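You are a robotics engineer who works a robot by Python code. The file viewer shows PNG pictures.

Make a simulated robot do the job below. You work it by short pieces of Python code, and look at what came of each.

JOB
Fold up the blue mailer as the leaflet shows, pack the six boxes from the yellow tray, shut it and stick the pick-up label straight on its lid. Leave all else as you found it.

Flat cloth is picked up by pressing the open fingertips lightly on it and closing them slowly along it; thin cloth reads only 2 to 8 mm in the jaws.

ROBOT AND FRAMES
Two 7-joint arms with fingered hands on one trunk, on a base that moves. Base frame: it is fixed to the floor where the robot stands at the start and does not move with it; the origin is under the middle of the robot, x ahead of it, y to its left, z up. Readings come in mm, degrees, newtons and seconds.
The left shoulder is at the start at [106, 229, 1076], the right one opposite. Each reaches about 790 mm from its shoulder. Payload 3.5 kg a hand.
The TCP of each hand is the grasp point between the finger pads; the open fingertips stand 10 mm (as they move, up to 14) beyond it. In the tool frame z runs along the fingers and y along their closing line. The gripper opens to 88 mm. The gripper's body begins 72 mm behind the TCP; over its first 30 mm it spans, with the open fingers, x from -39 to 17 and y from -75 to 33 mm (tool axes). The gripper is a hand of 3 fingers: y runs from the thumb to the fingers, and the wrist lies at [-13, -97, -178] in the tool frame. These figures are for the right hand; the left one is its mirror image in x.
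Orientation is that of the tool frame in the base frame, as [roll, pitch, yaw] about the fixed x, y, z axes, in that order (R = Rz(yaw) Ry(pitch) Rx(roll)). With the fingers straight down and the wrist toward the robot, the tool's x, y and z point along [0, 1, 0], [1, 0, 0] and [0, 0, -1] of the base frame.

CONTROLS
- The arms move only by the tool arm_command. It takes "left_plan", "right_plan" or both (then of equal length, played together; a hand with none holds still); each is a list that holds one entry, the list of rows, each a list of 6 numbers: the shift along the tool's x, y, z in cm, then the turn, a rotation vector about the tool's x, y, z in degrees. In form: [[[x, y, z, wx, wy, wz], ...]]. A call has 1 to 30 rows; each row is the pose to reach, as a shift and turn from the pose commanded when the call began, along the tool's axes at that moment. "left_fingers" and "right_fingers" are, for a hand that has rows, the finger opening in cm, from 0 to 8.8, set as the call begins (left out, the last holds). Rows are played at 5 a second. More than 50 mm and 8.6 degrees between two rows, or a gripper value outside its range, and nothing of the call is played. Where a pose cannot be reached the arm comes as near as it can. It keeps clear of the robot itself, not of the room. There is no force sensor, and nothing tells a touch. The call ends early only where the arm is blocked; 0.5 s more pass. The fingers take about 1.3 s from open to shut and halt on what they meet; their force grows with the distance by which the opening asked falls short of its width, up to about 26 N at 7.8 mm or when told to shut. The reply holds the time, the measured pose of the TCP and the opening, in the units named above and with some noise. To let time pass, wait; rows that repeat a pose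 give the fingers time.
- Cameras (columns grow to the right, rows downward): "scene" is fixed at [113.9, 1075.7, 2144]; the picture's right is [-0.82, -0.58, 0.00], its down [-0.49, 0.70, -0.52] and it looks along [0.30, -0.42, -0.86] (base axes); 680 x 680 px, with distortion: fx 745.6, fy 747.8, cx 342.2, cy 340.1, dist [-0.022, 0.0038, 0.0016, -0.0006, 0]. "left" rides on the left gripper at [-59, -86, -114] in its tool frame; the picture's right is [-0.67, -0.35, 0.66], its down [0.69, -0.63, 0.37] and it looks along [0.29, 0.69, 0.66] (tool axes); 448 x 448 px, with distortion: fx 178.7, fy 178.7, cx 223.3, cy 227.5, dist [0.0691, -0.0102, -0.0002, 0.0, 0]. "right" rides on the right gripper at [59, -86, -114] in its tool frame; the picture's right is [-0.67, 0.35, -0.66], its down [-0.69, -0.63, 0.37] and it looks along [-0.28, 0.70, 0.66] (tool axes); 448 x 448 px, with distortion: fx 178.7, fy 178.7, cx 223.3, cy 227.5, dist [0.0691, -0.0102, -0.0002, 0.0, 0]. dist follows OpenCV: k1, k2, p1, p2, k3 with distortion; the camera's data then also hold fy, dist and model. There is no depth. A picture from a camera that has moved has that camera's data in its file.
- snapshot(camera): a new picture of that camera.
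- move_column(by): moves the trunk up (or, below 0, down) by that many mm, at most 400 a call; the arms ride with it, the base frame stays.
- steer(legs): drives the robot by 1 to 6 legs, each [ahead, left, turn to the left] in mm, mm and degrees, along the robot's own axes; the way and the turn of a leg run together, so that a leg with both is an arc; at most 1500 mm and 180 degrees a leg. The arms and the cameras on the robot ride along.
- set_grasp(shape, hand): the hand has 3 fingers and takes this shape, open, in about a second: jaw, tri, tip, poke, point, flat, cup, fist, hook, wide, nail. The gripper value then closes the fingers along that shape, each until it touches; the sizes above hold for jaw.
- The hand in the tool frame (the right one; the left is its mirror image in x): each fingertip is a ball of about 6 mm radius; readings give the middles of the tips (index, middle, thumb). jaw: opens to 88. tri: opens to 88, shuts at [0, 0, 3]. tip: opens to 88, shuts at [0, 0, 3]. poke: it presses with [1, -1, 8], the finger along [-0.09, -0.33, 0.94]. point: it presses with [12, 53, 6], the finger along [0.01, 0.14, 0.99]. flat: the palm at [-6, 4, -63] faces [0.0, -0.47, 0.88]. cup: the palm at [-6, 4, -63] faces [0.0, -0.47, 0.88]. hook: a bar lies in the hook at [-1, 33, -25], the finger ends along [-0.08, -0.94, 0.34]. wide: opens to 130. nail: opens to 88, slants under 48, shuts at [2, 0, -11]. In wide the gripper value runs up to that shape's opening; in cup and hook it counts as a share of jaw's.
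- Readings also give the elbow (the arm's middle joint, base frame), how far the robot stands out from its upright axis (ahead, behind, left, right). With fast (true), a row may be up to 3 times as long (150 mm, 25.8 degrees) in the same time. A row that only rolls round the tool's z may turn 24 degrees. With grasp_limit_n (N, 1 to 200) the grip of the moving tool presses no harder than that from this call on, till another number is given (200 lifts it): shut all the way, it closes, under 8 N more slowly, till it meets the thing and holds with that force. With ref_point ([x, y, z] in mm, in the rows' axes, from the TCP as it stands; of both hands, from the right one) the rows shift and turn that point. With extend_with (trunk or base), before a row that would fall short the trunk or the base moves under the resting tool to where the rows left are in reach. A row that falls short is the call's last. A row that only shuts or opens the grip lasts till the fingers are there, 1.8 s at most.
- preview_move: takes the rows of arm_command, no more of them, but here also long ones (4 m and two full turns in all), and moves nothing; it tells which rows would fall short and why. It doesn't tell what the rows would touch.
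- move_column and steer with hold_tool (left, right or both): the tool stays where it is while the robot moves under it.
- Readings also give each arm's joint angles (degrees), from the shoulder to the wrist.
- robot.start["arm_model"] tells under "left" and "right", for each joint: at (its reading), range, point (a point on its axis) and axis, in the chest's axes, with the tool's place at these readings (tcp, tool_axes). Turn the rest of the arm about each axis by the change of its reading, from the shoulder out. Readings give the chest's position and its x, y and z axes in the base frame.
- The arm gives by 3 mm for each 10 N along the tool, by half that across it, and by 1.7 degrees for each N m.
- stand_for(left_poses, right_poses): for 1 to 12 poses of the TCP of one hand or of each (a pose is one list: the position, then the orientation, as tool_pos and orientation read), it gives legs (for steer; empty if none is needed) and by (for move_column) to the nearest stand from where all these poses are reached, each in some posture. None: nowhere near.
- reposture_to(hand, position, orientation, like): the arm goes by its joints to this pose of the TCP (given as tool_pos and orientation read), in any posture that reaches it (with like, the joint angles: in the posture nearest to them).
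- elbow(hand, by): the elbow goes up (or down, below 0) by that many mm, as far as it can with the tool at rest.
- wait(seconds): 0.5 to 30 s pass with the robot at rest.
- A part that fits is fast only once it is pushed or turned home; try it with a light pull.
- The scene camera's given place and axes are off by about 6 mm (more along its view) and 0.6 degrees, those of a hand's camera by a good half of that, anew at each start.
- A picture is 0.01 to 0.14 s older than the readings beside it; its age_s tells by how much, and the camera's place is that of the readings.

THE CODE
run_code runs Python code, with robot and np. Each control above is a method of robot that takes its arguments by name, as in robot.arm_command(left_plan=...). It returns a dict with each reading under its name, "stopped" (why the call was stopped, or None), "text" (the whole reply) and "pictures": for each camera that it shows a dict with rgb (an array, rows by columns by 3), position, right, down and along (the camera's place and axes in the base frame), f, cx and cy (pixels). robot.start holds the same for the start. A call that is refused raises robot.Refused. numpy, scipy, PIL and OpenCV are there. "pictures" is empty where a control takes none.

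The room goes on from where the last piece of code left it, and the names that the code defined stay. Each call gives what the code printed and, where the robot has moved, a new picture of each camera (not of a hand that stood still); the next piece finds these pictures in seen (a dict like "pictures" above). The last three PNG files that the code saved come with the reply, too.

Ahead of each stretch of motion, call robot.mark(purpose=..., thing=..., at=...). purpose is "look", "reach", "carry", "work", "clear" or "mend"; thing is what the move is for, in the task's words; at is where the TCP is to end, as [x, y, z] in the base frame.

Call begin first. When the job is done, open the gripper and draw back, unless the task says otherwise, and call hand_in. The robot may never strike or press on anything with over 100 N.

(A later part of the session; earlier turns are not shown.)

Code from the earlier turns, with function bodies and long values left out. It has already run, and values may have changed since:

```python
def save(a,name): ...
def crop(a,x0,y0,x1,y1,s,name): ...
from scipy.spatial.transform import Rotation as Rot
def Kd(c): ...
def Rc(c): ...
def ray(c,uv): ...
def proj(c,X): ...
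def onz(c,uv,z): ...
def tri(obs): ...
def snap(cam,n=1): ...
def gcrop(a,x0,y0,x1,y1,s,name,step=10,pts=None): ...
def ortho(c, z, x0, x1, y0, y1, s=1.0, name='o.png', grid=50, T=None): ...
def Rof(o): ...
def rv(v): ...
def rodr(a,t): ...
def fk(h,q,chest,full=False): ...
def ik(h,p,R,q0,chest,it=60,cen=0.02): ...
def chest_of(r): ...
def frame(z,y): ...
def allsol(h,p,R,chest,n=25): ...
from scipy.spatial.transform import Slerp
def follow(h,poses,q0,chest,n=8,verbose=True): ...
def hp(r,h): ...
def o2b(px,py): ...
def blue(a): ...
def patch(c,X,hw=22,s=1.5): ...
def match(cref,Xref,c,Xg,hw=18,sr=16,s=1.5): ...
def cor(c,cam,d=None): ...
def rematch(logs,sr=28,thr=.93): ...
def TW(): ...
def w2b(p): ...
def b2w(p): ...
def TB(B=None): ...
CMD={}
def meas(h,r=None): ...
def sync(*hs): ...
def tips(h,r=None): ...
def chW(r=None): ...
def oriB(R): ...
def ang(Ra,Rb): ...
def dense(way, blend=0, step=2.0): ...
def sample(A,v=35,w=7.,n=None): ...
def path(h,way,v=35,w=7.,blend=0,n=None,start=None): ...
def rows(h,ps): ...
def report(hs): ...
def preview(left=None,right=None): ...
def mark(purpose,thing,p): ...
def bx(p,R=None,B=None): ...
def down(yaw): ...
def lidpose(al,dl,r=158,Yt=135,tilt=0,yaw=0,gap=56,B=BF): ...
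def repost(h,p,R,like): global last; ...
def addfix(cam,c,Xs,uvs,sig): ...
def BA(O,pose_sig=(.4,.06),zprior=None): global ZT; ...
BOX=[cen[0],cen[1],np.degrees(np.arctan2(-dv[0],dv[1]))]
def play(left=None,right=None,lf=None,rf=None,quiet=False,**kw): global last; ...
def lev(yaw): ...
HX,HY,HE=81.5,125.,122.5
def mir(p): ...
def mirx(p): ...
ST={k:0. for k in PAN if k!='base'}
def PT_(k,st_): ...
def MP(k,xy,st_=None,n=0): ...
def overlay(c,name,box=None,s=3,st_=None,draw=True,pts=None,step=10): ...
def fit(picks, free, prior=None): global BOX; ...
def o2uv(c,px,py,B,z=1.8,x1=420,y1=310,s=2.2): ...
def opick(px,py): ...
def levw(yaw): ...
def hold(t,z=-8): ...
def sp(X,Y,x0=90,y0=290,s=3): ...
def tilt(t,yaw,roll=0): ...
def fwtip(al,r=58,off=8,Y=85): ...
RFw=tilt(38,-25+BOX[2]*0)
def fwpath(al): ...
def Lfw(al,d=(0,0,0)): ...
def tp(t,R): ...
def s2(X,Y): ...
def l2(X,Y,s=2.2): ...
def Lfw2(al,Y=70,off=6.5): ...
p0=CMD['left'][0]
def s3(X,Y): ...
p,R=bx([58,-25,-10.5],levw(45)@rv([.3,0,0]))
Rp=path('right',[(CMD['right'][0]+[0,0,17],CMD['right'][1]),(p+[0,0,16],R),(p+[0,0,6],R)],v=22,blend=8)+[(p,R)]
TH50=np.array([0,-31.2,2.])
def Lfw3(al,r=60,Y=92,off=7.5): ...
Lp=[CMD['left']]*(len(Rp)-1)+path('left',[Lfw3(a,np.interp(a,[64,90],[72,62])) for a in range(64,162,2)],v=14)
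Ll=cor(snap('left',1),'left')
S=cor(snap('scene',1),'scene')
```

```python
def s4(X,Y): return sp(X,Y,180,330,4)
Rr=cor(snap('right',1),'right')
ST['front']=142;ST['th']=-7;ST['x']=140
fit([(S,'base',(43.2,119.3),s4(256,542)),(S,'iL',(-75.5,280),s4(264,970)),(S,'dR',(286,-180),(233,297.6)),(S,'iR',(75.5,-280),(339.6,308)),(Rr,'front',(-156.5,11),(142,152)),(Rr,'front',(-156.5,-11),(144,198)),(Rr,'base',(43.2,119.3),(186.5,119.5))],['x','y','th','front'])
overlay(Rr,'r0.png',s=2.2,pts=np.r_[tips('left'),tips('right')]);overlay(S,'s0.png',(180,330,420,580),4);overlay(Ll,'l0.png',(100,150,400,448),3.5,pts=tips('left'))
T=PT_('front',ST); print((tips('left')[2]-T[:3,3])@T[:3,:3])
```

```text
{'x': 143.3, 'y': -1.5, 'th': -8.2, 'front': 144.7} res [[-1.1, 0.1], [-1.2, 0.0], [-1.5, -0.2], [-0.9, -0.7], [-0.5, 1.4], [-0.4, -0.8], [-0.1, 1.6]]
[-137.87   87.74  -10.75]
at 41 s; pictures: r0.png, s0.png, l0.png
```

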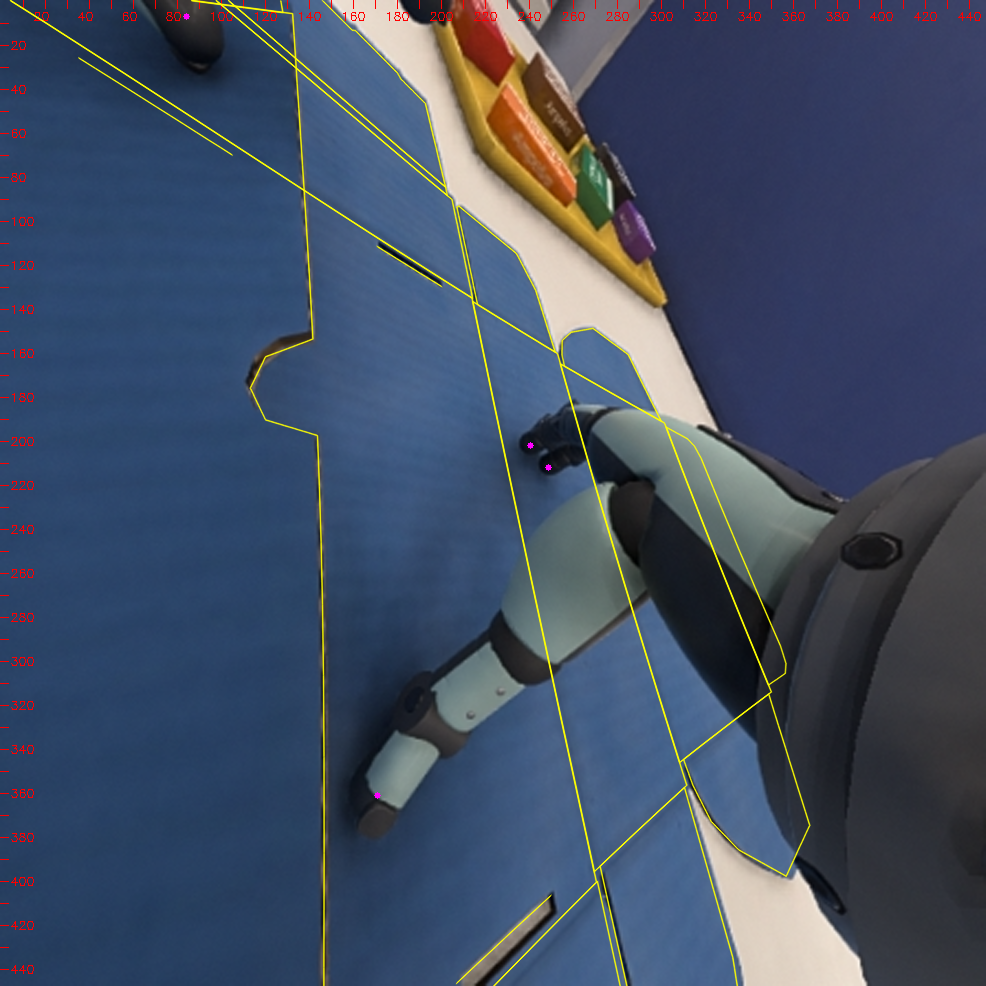

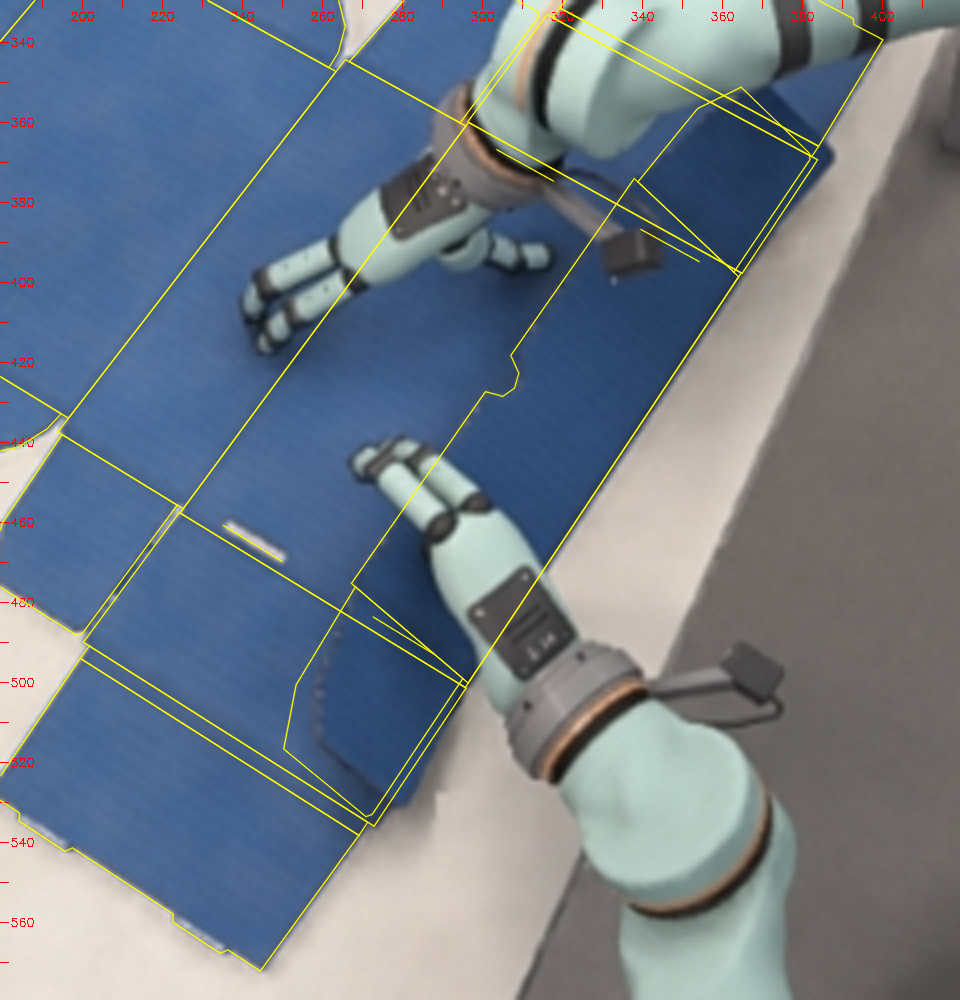

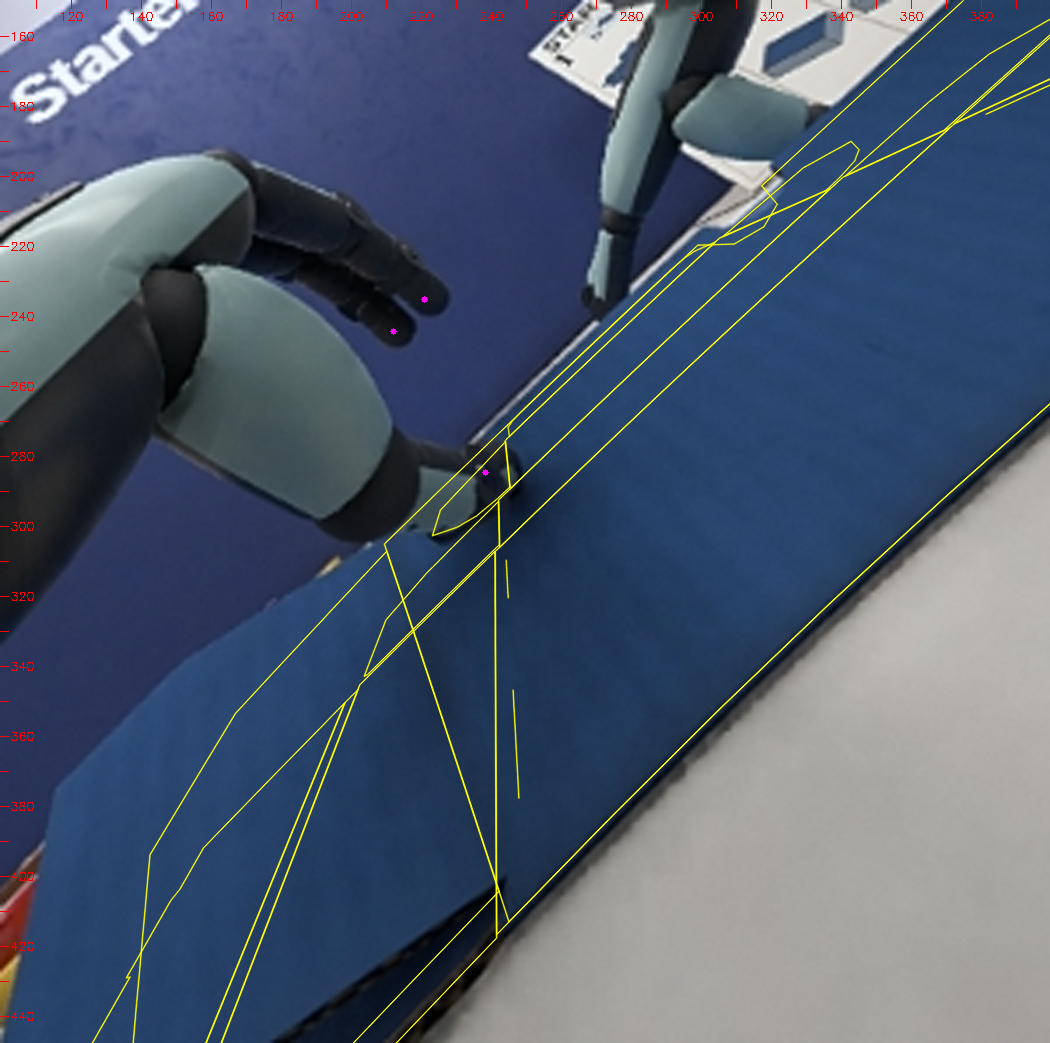

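```python
way=[Lfw3(a,r,88,o) for a,r,o in((145,58,10),(130,60,10),(110,63,11),(90,67,14),(75,72,20))]+[(bx([-135,100,95])-RFw@TH50,RFw)]
Lp=path('left',way,v=24,blend=8)
mark('clear','blue mailer front wall',Lp[-1][0]); preview(left=Lp); play(left=Lp)
ST['front']=80
Ll=cor(snap('left',1),'left');overlay(Ll,'l0.png',s=2.2,pts=tips('left'))
S=cor(snap('scene',1),'scene');overlay(S,'s0.png',(180,330,420,580),4)
Rr=cor(snap('right',1),'right')
```

```text
every row is in reach
t 43.1 rows 7
left W[ 40.1 109.3 120.7] gap 49.2 q[ 41  56 -37 137   3 -58  84] dev [ 0.1 -0.1 -0.2] rot [-0.3 -0.2 -0.2]
    tipsW [[56.8, 96.0, 143.1], [63.0, 108.2, 143.0], [22.9, 117.6, 94.7]] tool [[-5.0, 30.4, 2.7], [8.7, 30.7, 3.1], [0.3, -32.2, 0.8]]
at 43 s; pictures: scene, left, l0.png, s0.png
```

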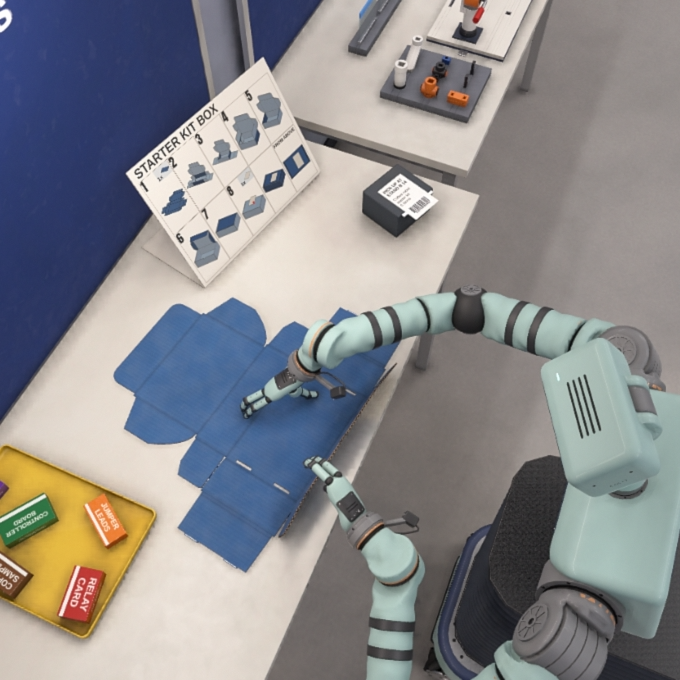

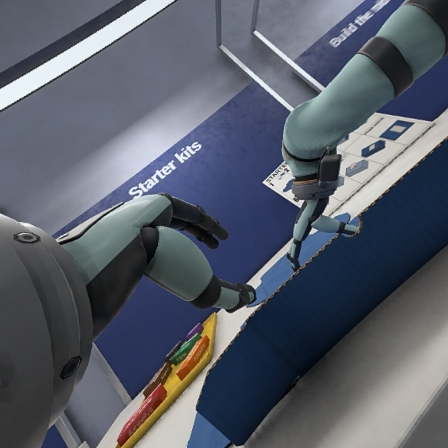

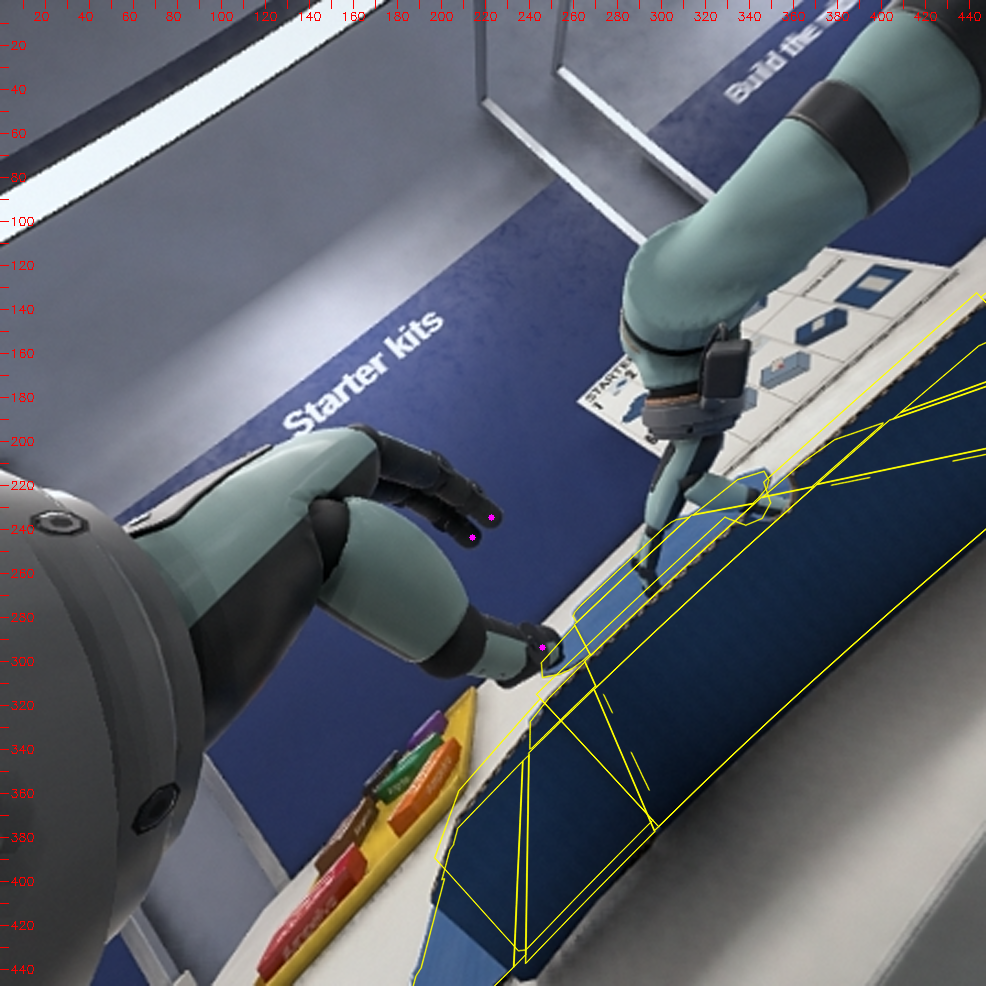

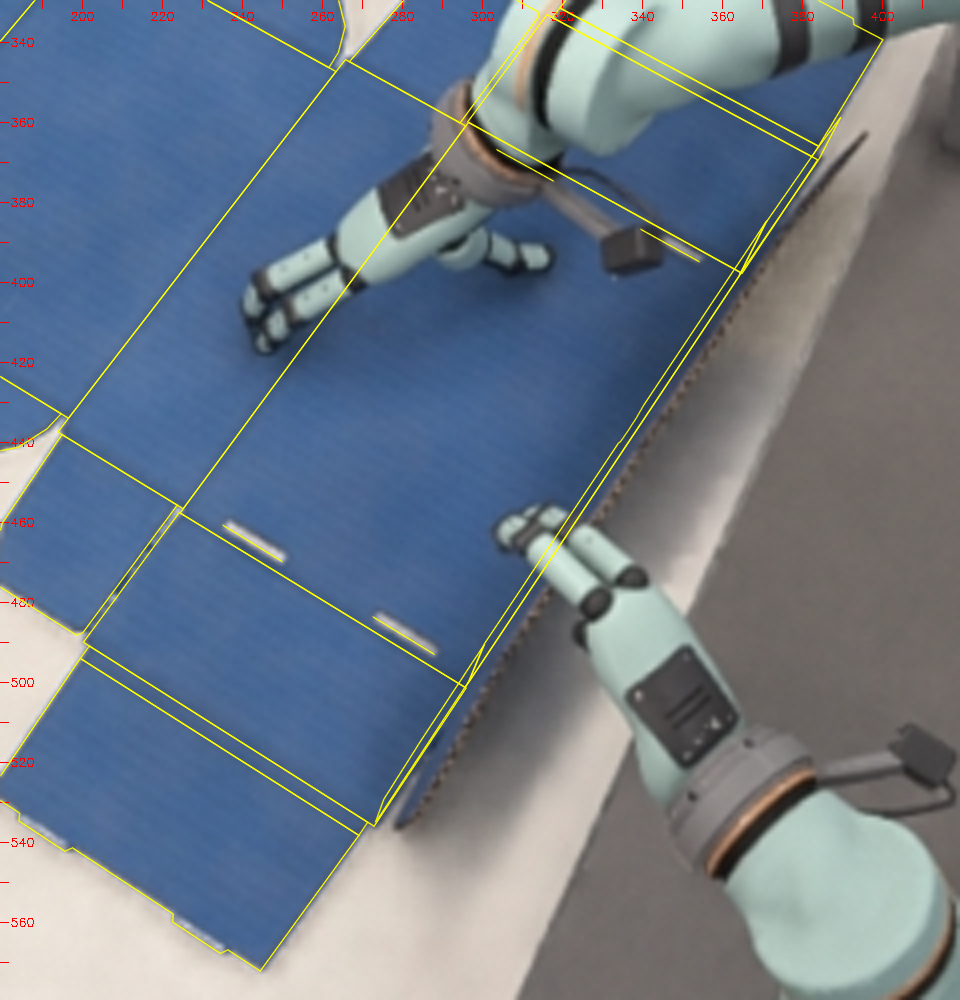

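```python
fit([(S,'eFR',(-138,-199.5),s4(866,133)),(Ll,'eFL',(-138,199.5),l2(432,906)),(Ll,'eFL',(-150.5,174),l2(458,825)),(Ll,'front',(-156.5,-11),l2(789,478))],['front','eFL','eFR'])
overlay(Ll,'l0.png',(170,140,448,448),4,pts=tips('left'));overlay(Rr,'r0.png',s=2.2)
```

```text
{'front': 70.3, 'eFL': -6.2, 'eFR': -5.0} res [[-0.4, 0.5], [0.1, -0.5], [0.3, 1.1], [-0.5, 1.7]]
at 43 s; pictures: l0.png, r0.png
```

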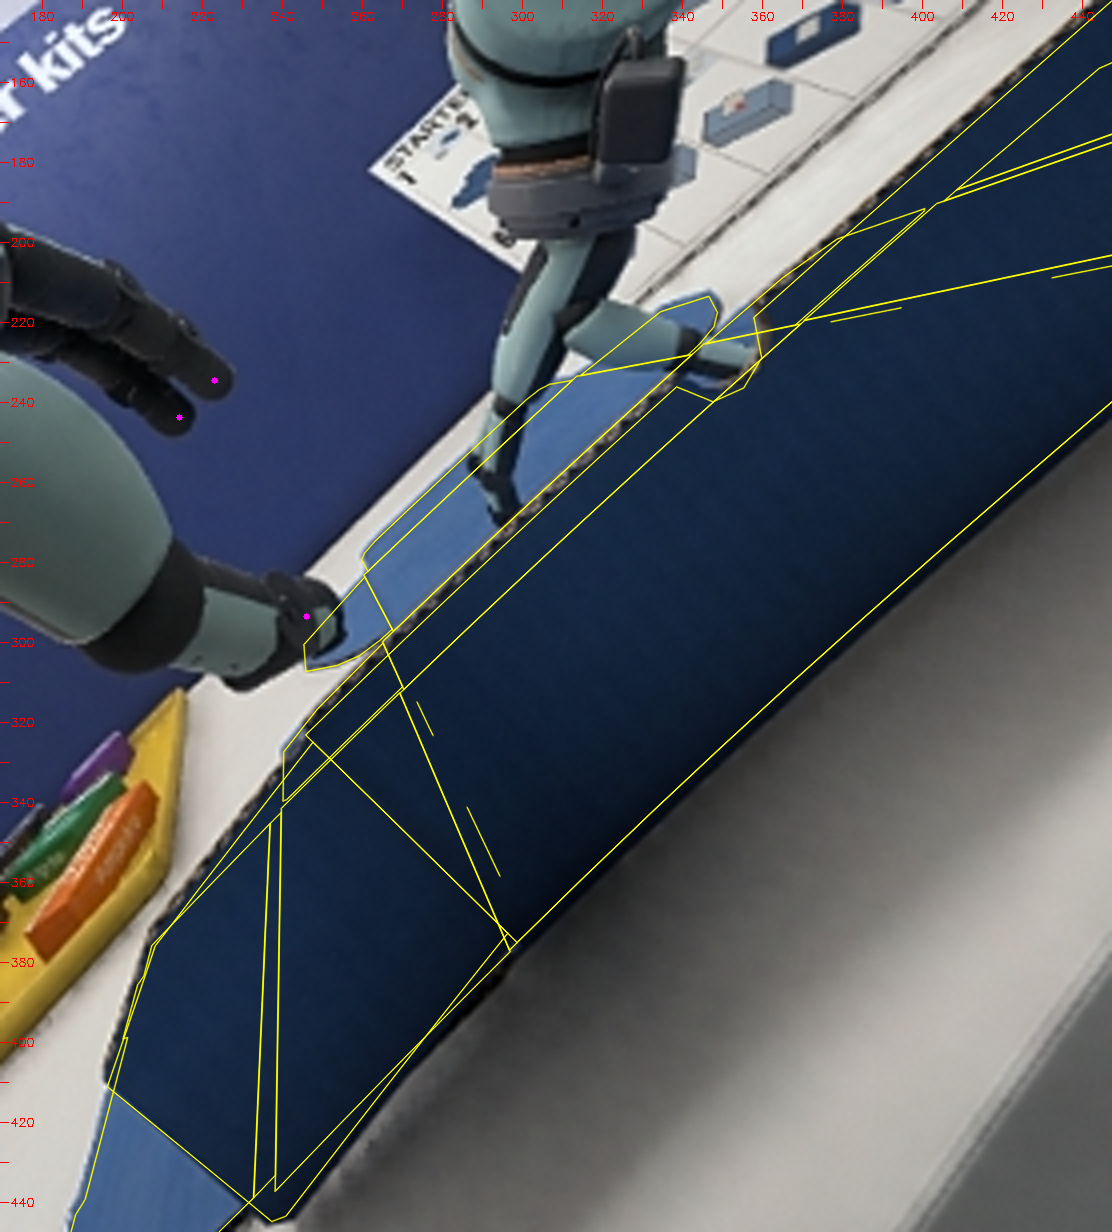

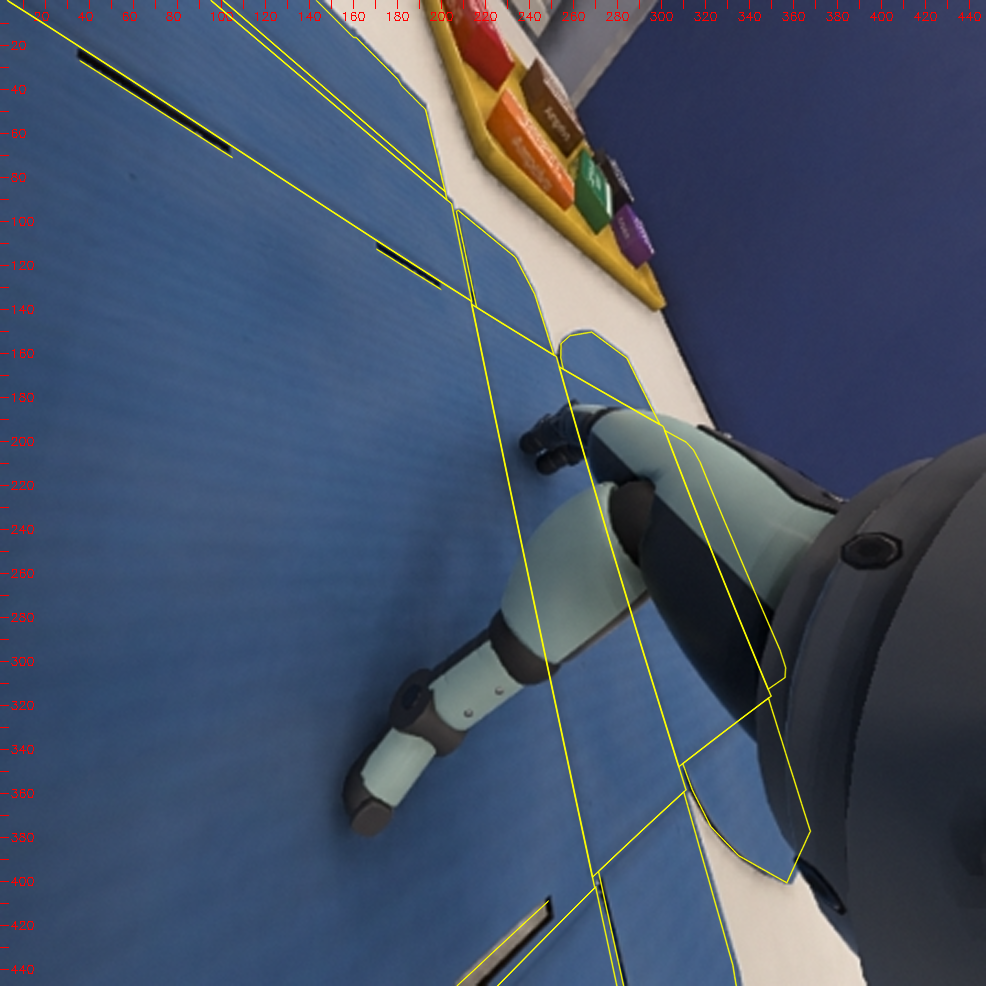

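```python
a=snap('left',3); last=robot.wait(seconds=5); b=snap('left',3)
d=np.abs(a['rgb'].astype(int)-b['rgb'].astype(int)).sum(2); save(np.hstack([b['rgb'],np.dstack([np.clip(d*3,0,255).astype(np.uint8)]*3)]),'l0.png'); print(a['position'],b['position'])
report(['left','right'])
```

```text
[254.6 688.2 921.9] [254.8 688.6 921.7]
left W[ 40.3 109.6 120.6] gap 49.2 q[ 41  56 -37 137   3 -57  84] dev [ 0.2  0.2 -0.3] rot [-0.2 -0.2 -0.2]
    tipsW [[56.9, 96.3, 143.0], [63.2, 108.5, 142.9], [23.1, 117.9, 94.6]] tool [[-5.0, 30.4, 2.7], [8.7, 30.7, 3.1], [0.3, -32.2, 0.8]]
right W[191.4 -32.4  -4.9] gap 129.5 q[ 78  32 -49  70  79 -69  25] dev [ 3.8 -0.6  5.6] rot [ 0.  -0.5  0.3]
    tipsW [[240.8, 17.9, 8.4], [250.5, 7.3, 7.9], [137.9, -79.3, 7.1]] tool [[5.3, 70.6, -11.9], [-9.1, 70.9, -11.3], [-0.2, -70.9, -13.5]]
at 48 s; pictures: scene, l0.png
```

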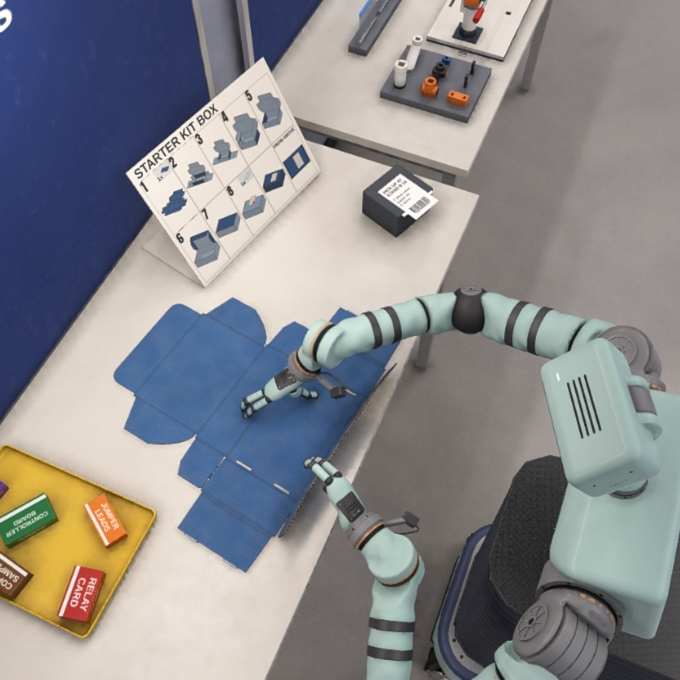

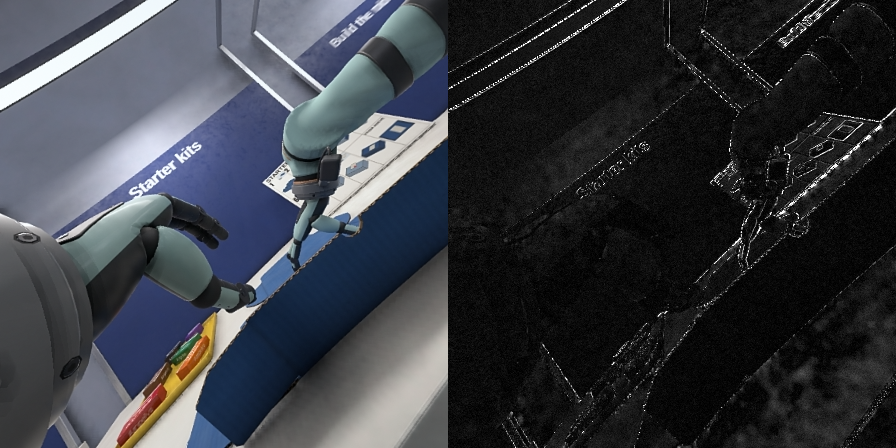

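```python
B0=np.array(BOX);BFa=np.array([38.,0,0])
r0=CMD['right']; off=np.array([3.,0,0])*0
Ry=levw(87.8)
def pull(t,X=-75.5): 
    B=B0*(1-t)+BFa*t; B[2]=B0[2]*(1-min(1,t*1.3)); return bx([X,10,1.0],Ry,B)
way=[(r0[0]+[-3,0,20],r0[1]),bx([-20,-5,12],levw(72)),bx([-55,10,2],Ry),pull(0,-70)]+[pull(t) for t in np.linspace(.08,1,8)]
Rp=path('right',way,v=24,blend=8)
def side(t,yaw=0,roll=0): return tilt(t,-90+yaw,0)@rv([0,0,-90+roll])
RL=side(13,0,0); print(RL)
TH88=np.array([.3,-50,1.1])
sl_=Slerp([0,1],Rot.from_matrix([CMD['left'][1],RL]))
Lp=path('left',[(np.array([110,170,140.]),sl_(.4).as_matrix()),(np.array([200,235,100.]),RL)],v=35,w=7.5,blend=20)
print(len(Rp),len(Lp)); t=preview(left=Lp+[Lp[-1]]*max(0,len(Rp)-len(Lp)),right=Rp+[Rp[-1]]*max(0,len(Lp)-len(Rp)))
def bwtip(al,r=62,off=8.5,Y=108,B=None):
    a=np.radians(al); return bx(np.array([HX,Y,1.5])+np.array([np.cos(a),0,np.sin(a)])*r-np.array([-np.sin(a),0,np.cos(a)])*off,None,B)
w=[(str(i),*x) for i,x in enumerate(Lp)][::4]+[('e',*Lp[-1])]+[(str(a),bwtip(a,B=BFa)-RL@TH88,RL) for a in(45,90,120,145)]
o=follow('left',w,last['left_joint angles'],chW(),n=3)
```

```text
[[ 0.    1.    0.  ]
 [ 0.22  0.   -0.97]
 [-0.97  0.   -0.22]]
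13 13
every row is in reach
  0        [ 27.  28. -13. 135.  27. -56.  39.] err 0.0 0.0 [-295.  367.  -15.]
  4        [ 36.  44.  -7. 117.  61. -49.  49.] err 0.0 0.0 [-253.  431.   49.]
  8        [ 44.  46.  -7.  92. 101. -49.  37.] err 0.0 0.0 [-223.  431.   73.]
  12       [ 55.  27.  18.  64. 107. -83.  41.] err 0.0 0.0 [-168.  345.   61.]
  e        [ 56.  23.  25.  64. 103. -89.  42.] err 0.0 0.0 [-163.  328.   58.]
  45       [ 56.  12.  14.  60.  93. -69.  31.] err 0.0 0.0 [-163.  269.   41.]
  90       [ 48.  19.   3.  78.  95. -64.  44.] err 0.0 0.0 [-196.  307.   19.]
  120      [ 42.  23.  -2.  87.  95. -59.  47.] err 0.0 0.0 [-223.  333.    7.]
  145      [ 37.  25.  -5.  92.  95. -55.  47.] err 0.0 0.0 [-244.  347.   -0.]
at 48 s; pictures: scene
```

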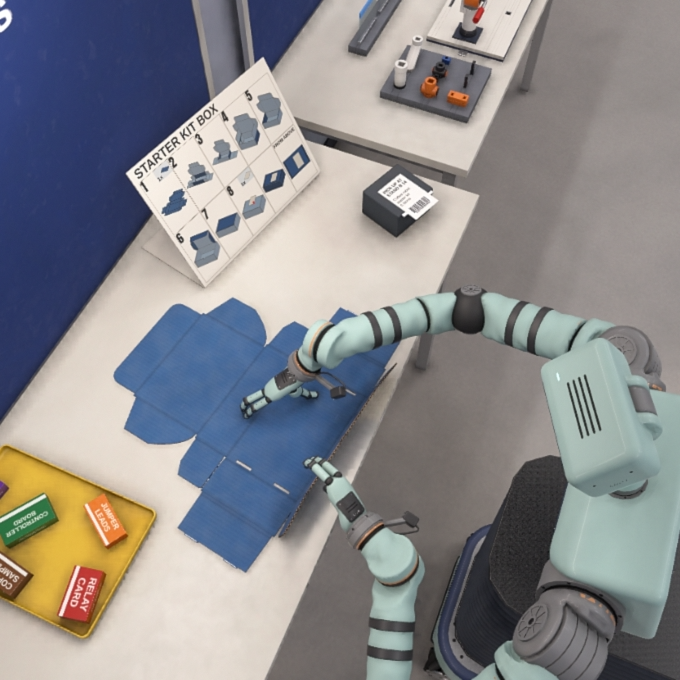

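```python
mark('carry','blue mailer',Rp[-1][0]); play(left=Lp,right=Rp,lf=88)
ST.update(x=38,y=0,th=0)
S=cor(snap('scene',1),'scene');overlay(S,'s0.png',(130,290,480,630),3)
Ll=cor(snap('left',1),'left');overlay(Ll,'l0.png',s=2.2)
```

```text
t 51.2 rows 13
left W[200.9 235.7  98.2] gap 86.1 q[  95   66 -109   66   30   50  123] dev [ 0.9  0.7 -1.8] rot [-0.2  0.2 -0.1]
    tipsW [[251.3, 233.1, 102.2], [251.8, 234.1, 87.5], [150.9, 234.9, 97.7]] tool [[-4.7, 50.3, 1.5], [9.9, 50.9, 3.8], [0.4, -50.0, 1.0]]
right W[-37.5  10.    1.1] gap 129.5 q[ 68  42 -51 112  98 -78   9] dev [0.  0.  0.1] rot [-0.1 -0.1 -0.3]
    tipsW [[-38.9, 80.4, 15.4], [-25.4, 80.3, 13.6], [-40.3, -61.1, 13.3]] tool [[4.4, 70.5, -13.1], [-9.1, 70.9, -11.3], [-0.2, -70.9, -13.5]]
at 51 s; pictures: scene, right, left, s0.png, l0.png
```

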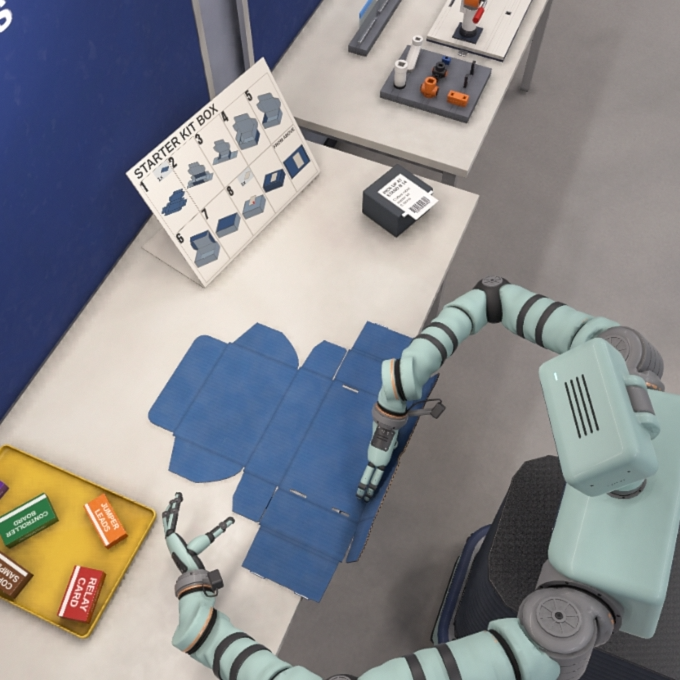

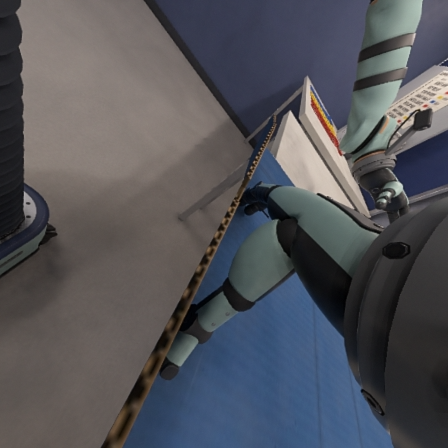

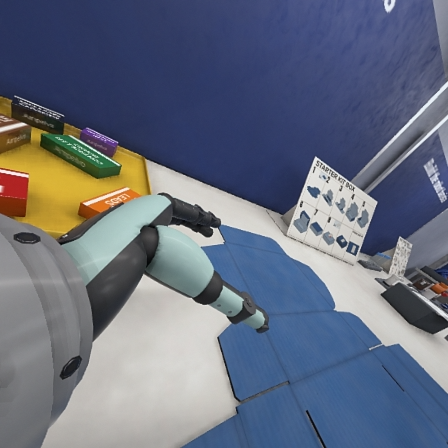

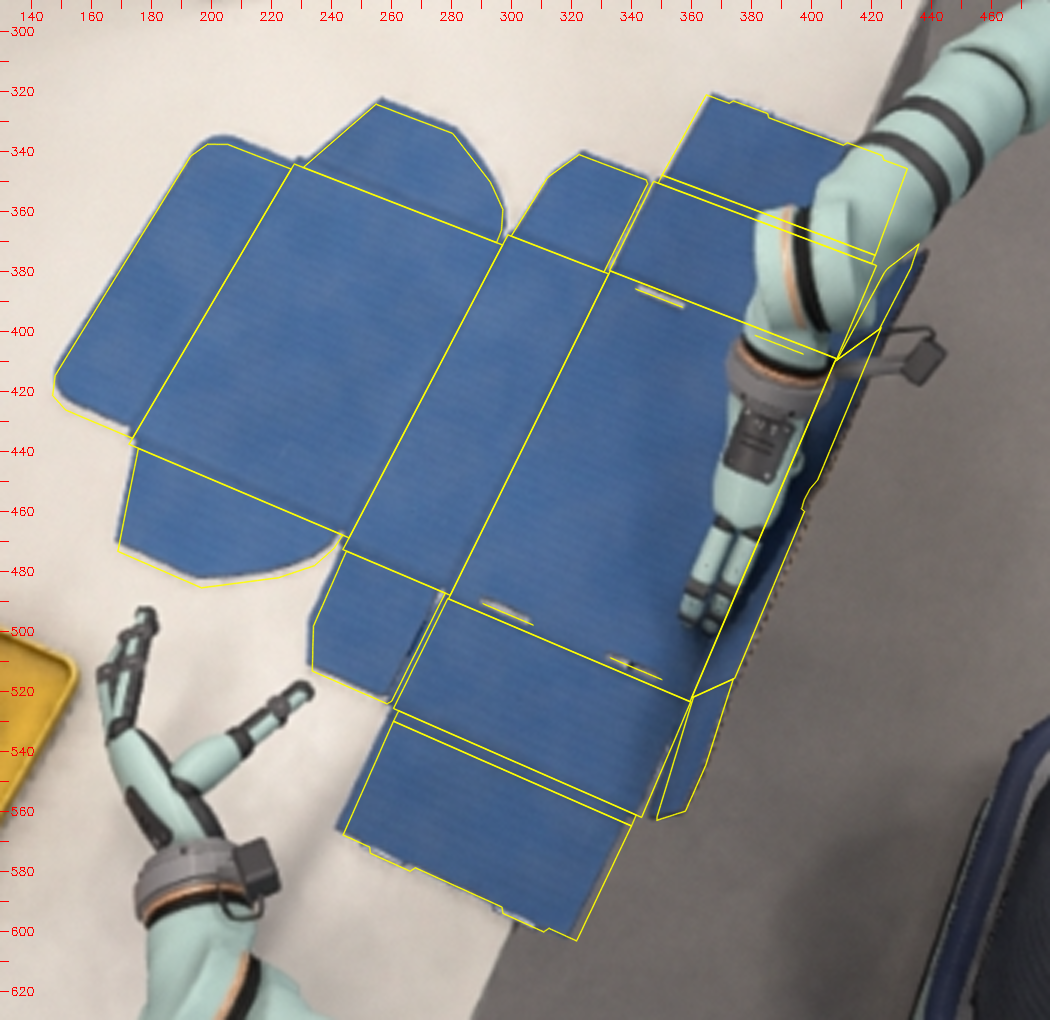

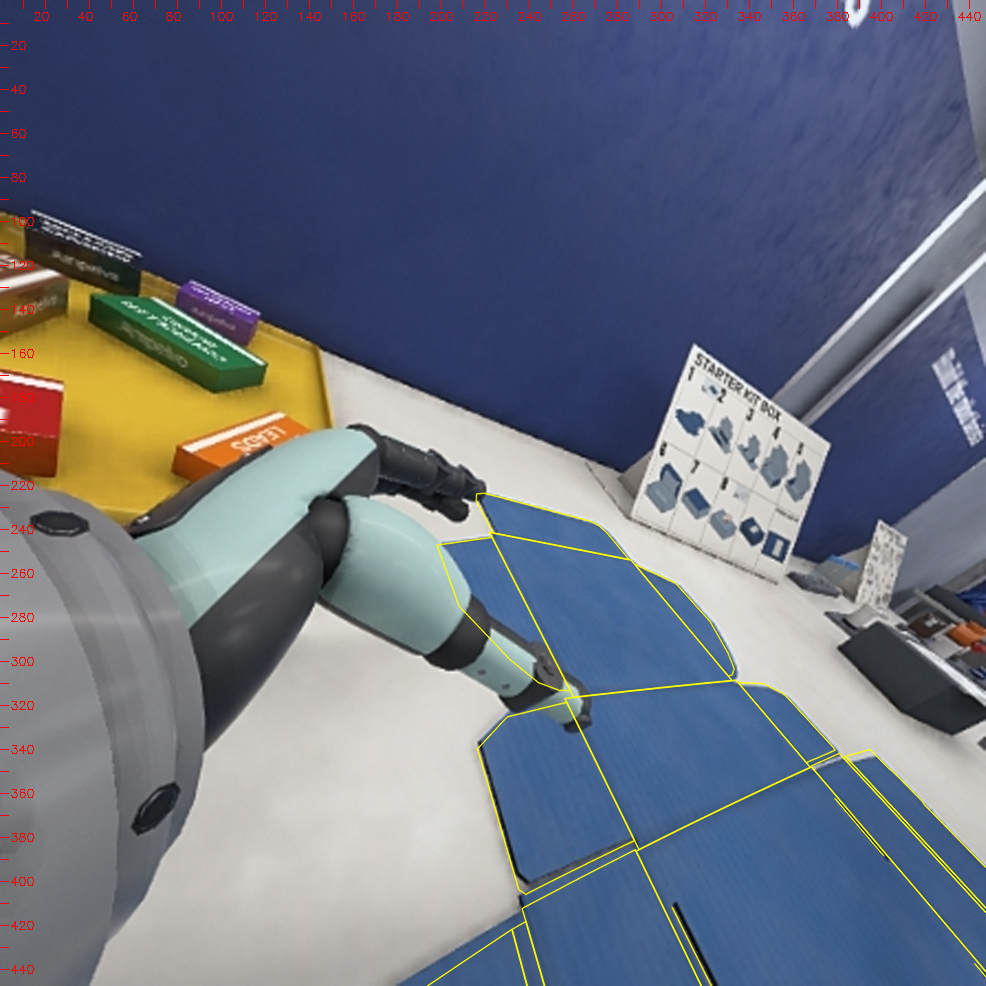

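```python
def s5(X,Y): return sp(X,Y,130,290,3)
fit([(S,'base',(43.2,119.3),s5(506,608)),(S,'iL',(75.5,280),s5(335,828)),(S,'dR',(286,-180),s5(382,96)),(S,'dL',(286,180),s5(114,541)),(S,'iR',(75.5,-280),s5(710,93)),(S,'base',(43.2,-119.3),s5(661,297)),(S,'eFR',(-138,-199.5),s5(927,250))],['x','y','th','front'])
def rockT(a): # about the table edge
    return rv([0,-a,0])
def rk(pose,a): return rockT(a)@pose[0],rockT(a)@pose[1]
THw=np.array([-.2,-70.9,-13.3])
def Rhold(yaw,zt,pitch=0,X=-74,Y=-58):
    R=levw(yaw)@rv([.3+pitch,0,0]); return bx(np.array([X,Y,zt])-R@THw,R)
h0=Rhold(56,8.5)
way=[Rhold(72,13),Rhold(58,11),h0]+[rk(Rhold(56,8.5-min(a,10)*.1),a) for a in range(2,27,2)]
Rp=path('right',way,v=20,w=6,blend=4)
print(len(Rp)); t=preview(right=Rp)
mark('work','blue mailer',Rp[-1][0]); play(right=Rp)
ST['pitch']=26;ST['back']=-10;ST['lid']=-6
S=cor(snap('scene',1),'scene');overlay(S,'s0.png',(130,290,480,630),3)
Ll=cor(snap('left',1),'left');overlay(Ll,'l0.png',s=2.2)
```

```text
{'x': 38.9, 'y': -0.9, 'th': -0.9, 'front': 64.9} res [[-0.6, 0.4], [0.2, -0.4], [-0.3, 0.7], [0.7, -0.2], [0.4, 0.1], [-0.2, -0.4], [-0.0, 0.0]]
11
every row is in reach
t 53.9 rows 11
right W[ 7.7  0.1 -0.5] gap 129.5 q[ 57  40 -54 126  39 -80  48] dev [ 1.5 -0.6  1.8] rot [-0.4 -0.1 -0.3]
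    tipsW [[33.9, 60.4, 26.8], [45.2, 53.8, 32.7], [-34.5, -58.1, -6.8]] tool [[5.4, 69.9, -12.5], [-8.8, 71.8, -12.7], [-0.2, -70.9, -13.5]]
at 54 s; pictures: scene, right, s0.png, l0.png
```

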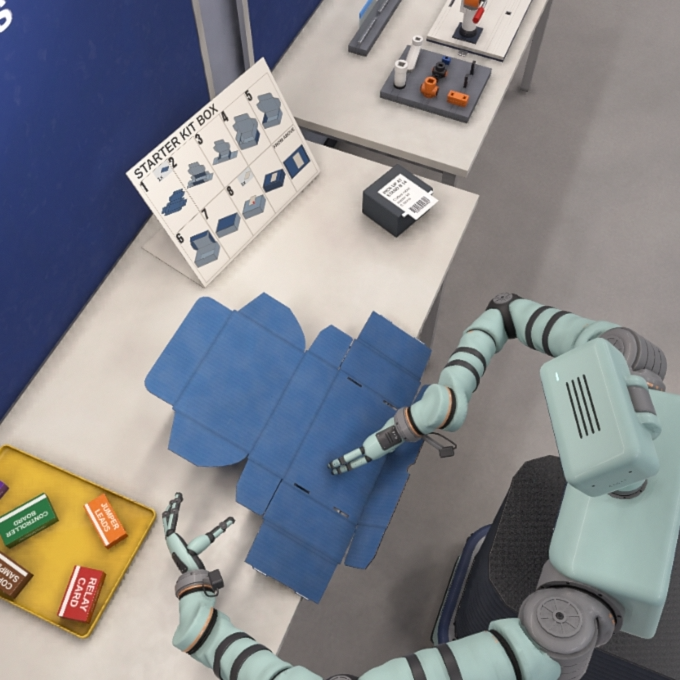

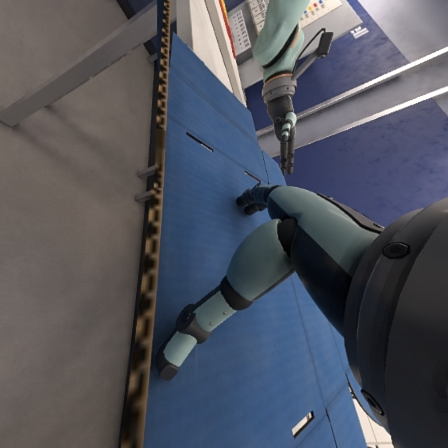

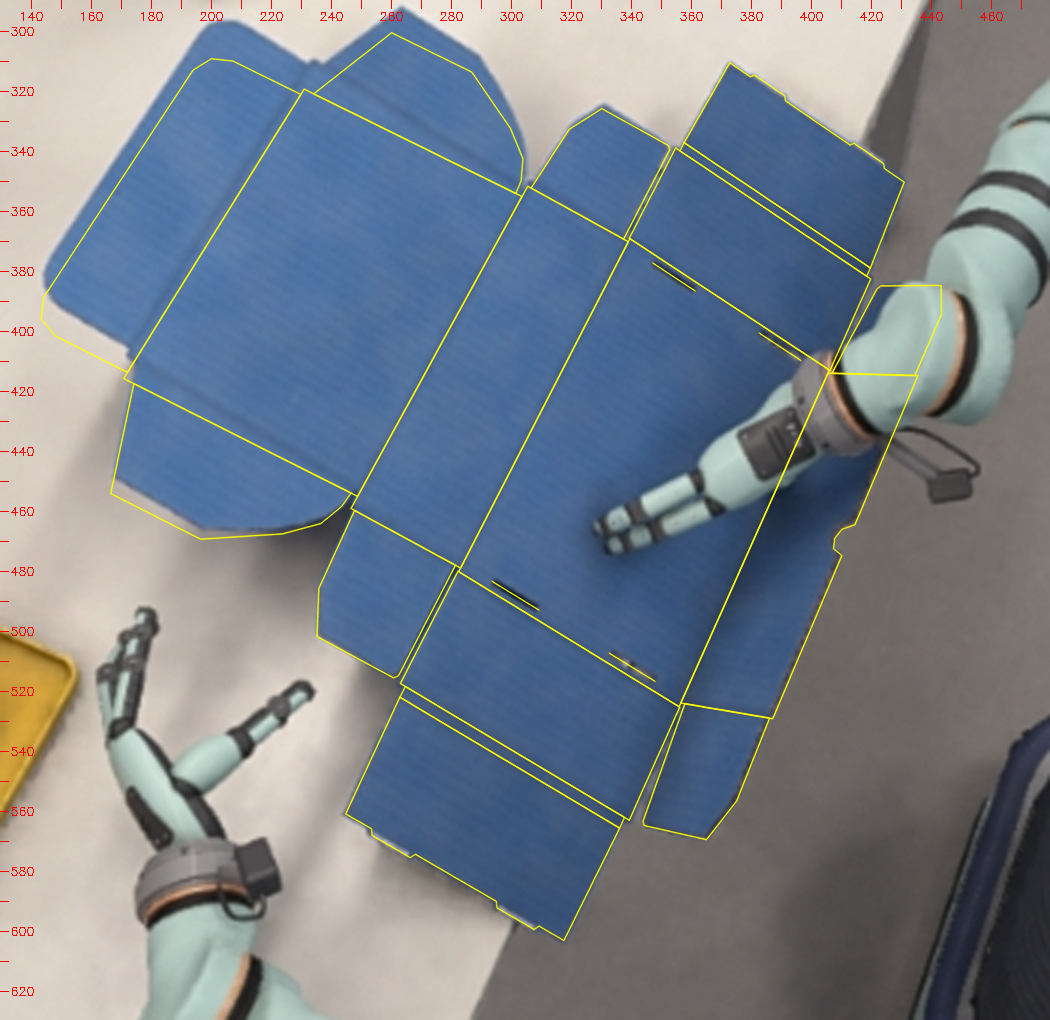

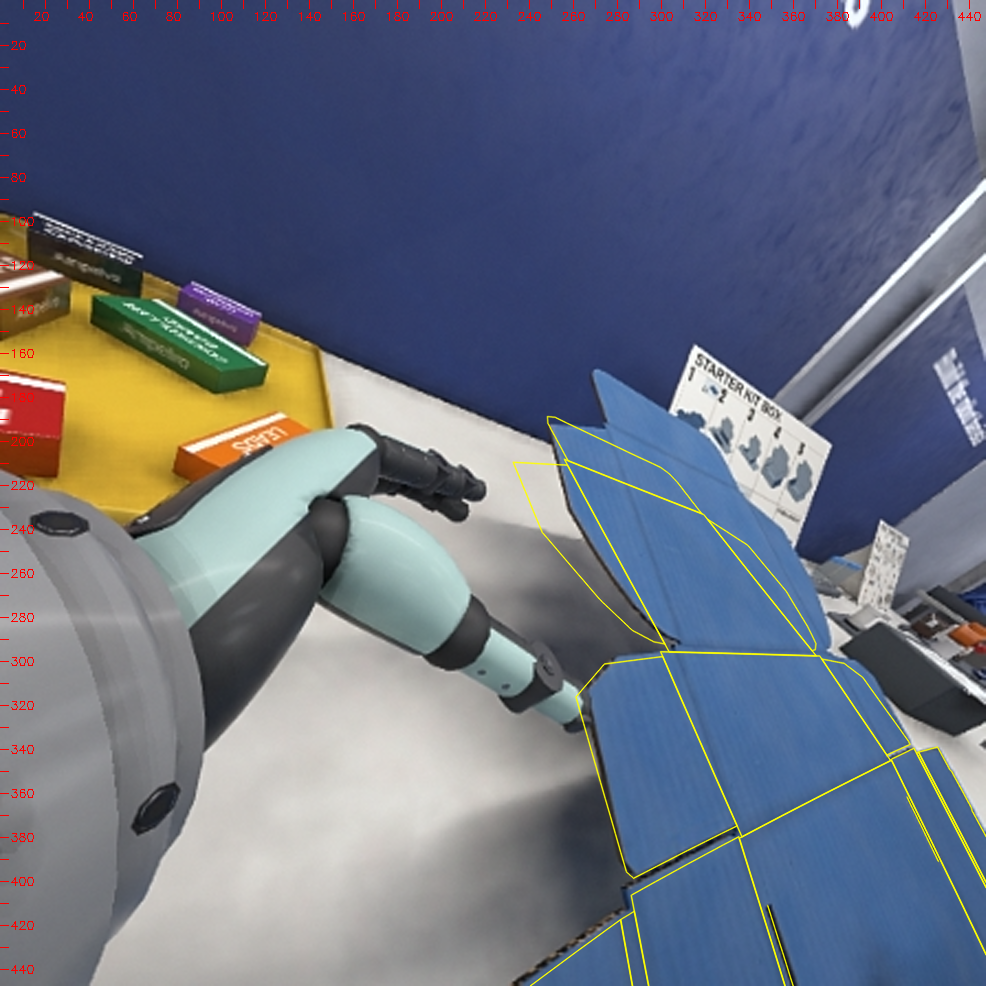

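```python
ST['back']=-6;ST['lid']=-2
fit([(S,'dR',(286,-180),s5(402,7)),(S,'dL',(286,180),s5(113,476)),(Ll,'dL',(286,180),l2(555,424)),(Ll,'eBL',(138,199.5),l2(590,699)),(Ll,'eBL',(87,199.5),l2(632,876)),(S,'iL',(75.5,280),s5(345,814)),(S,'iR',(75.5,-280),s5(730,62))],['pitch','back','lid','y'])
sync('left')
def RLb(t=13,yaw=-20): return side(t,yaw)
tgt=MP('back',(HX+62,111),n=-24); print(tgt)
R=RLb()
Lp=path('left',[(tgt+[18,105,12]-R@TH88,R),(tgt+[8,55,2]-R@TH88,R),(tgt-R@TH88,R)],v=26,blend=12)
t=preview(left=Lp)
if 'every row' in t:
    mark('reach','blue mailer back wall',Lp[-1][0]); play(left=Lp); print(b2w(last['left_elbow']))
    S=cor(snap('scene',1),'scene');overlay(S,'s0.png',(130,290,480,680),3)
```

```text
{'pitch': 27.4, 'back': -5.4, 'lid': 1.5, 'y': 0.1} res [[-0.1, -0.3], [0.5, 0.2], [-1.1, -1.2], [-0.2, -2.8], [0.3, -0.6], [0.2, 0.1], [0.0, -0.1]]
[174.57 108.83  57.9 ]
left hand would fall short: row 3, 4, 5, 6, 7, 8, 9 (row 3: the arm is stretched; short by 8.0 mm and 3.0 degrees; the last pose is in reach with the trunk moved by -100.0 mm; with extend_with the robot looks for a place from which the rows are in reach)
at 54 s; pictures: scene
```

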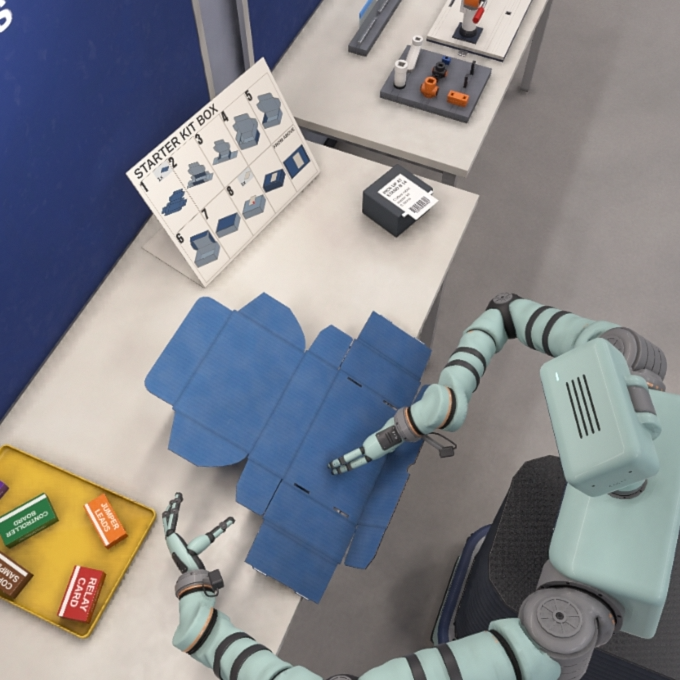

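```python
from matplotlib.path import Path as _P
```

```text
Traceback (most recent call last):
  File "code44", line 2, in <module>
    from matplotlib.path import Path as _P
ModuleNotFoundError: No module named 'matplotlib'
at 54 s; pictures: none, as the robot has not moved
```

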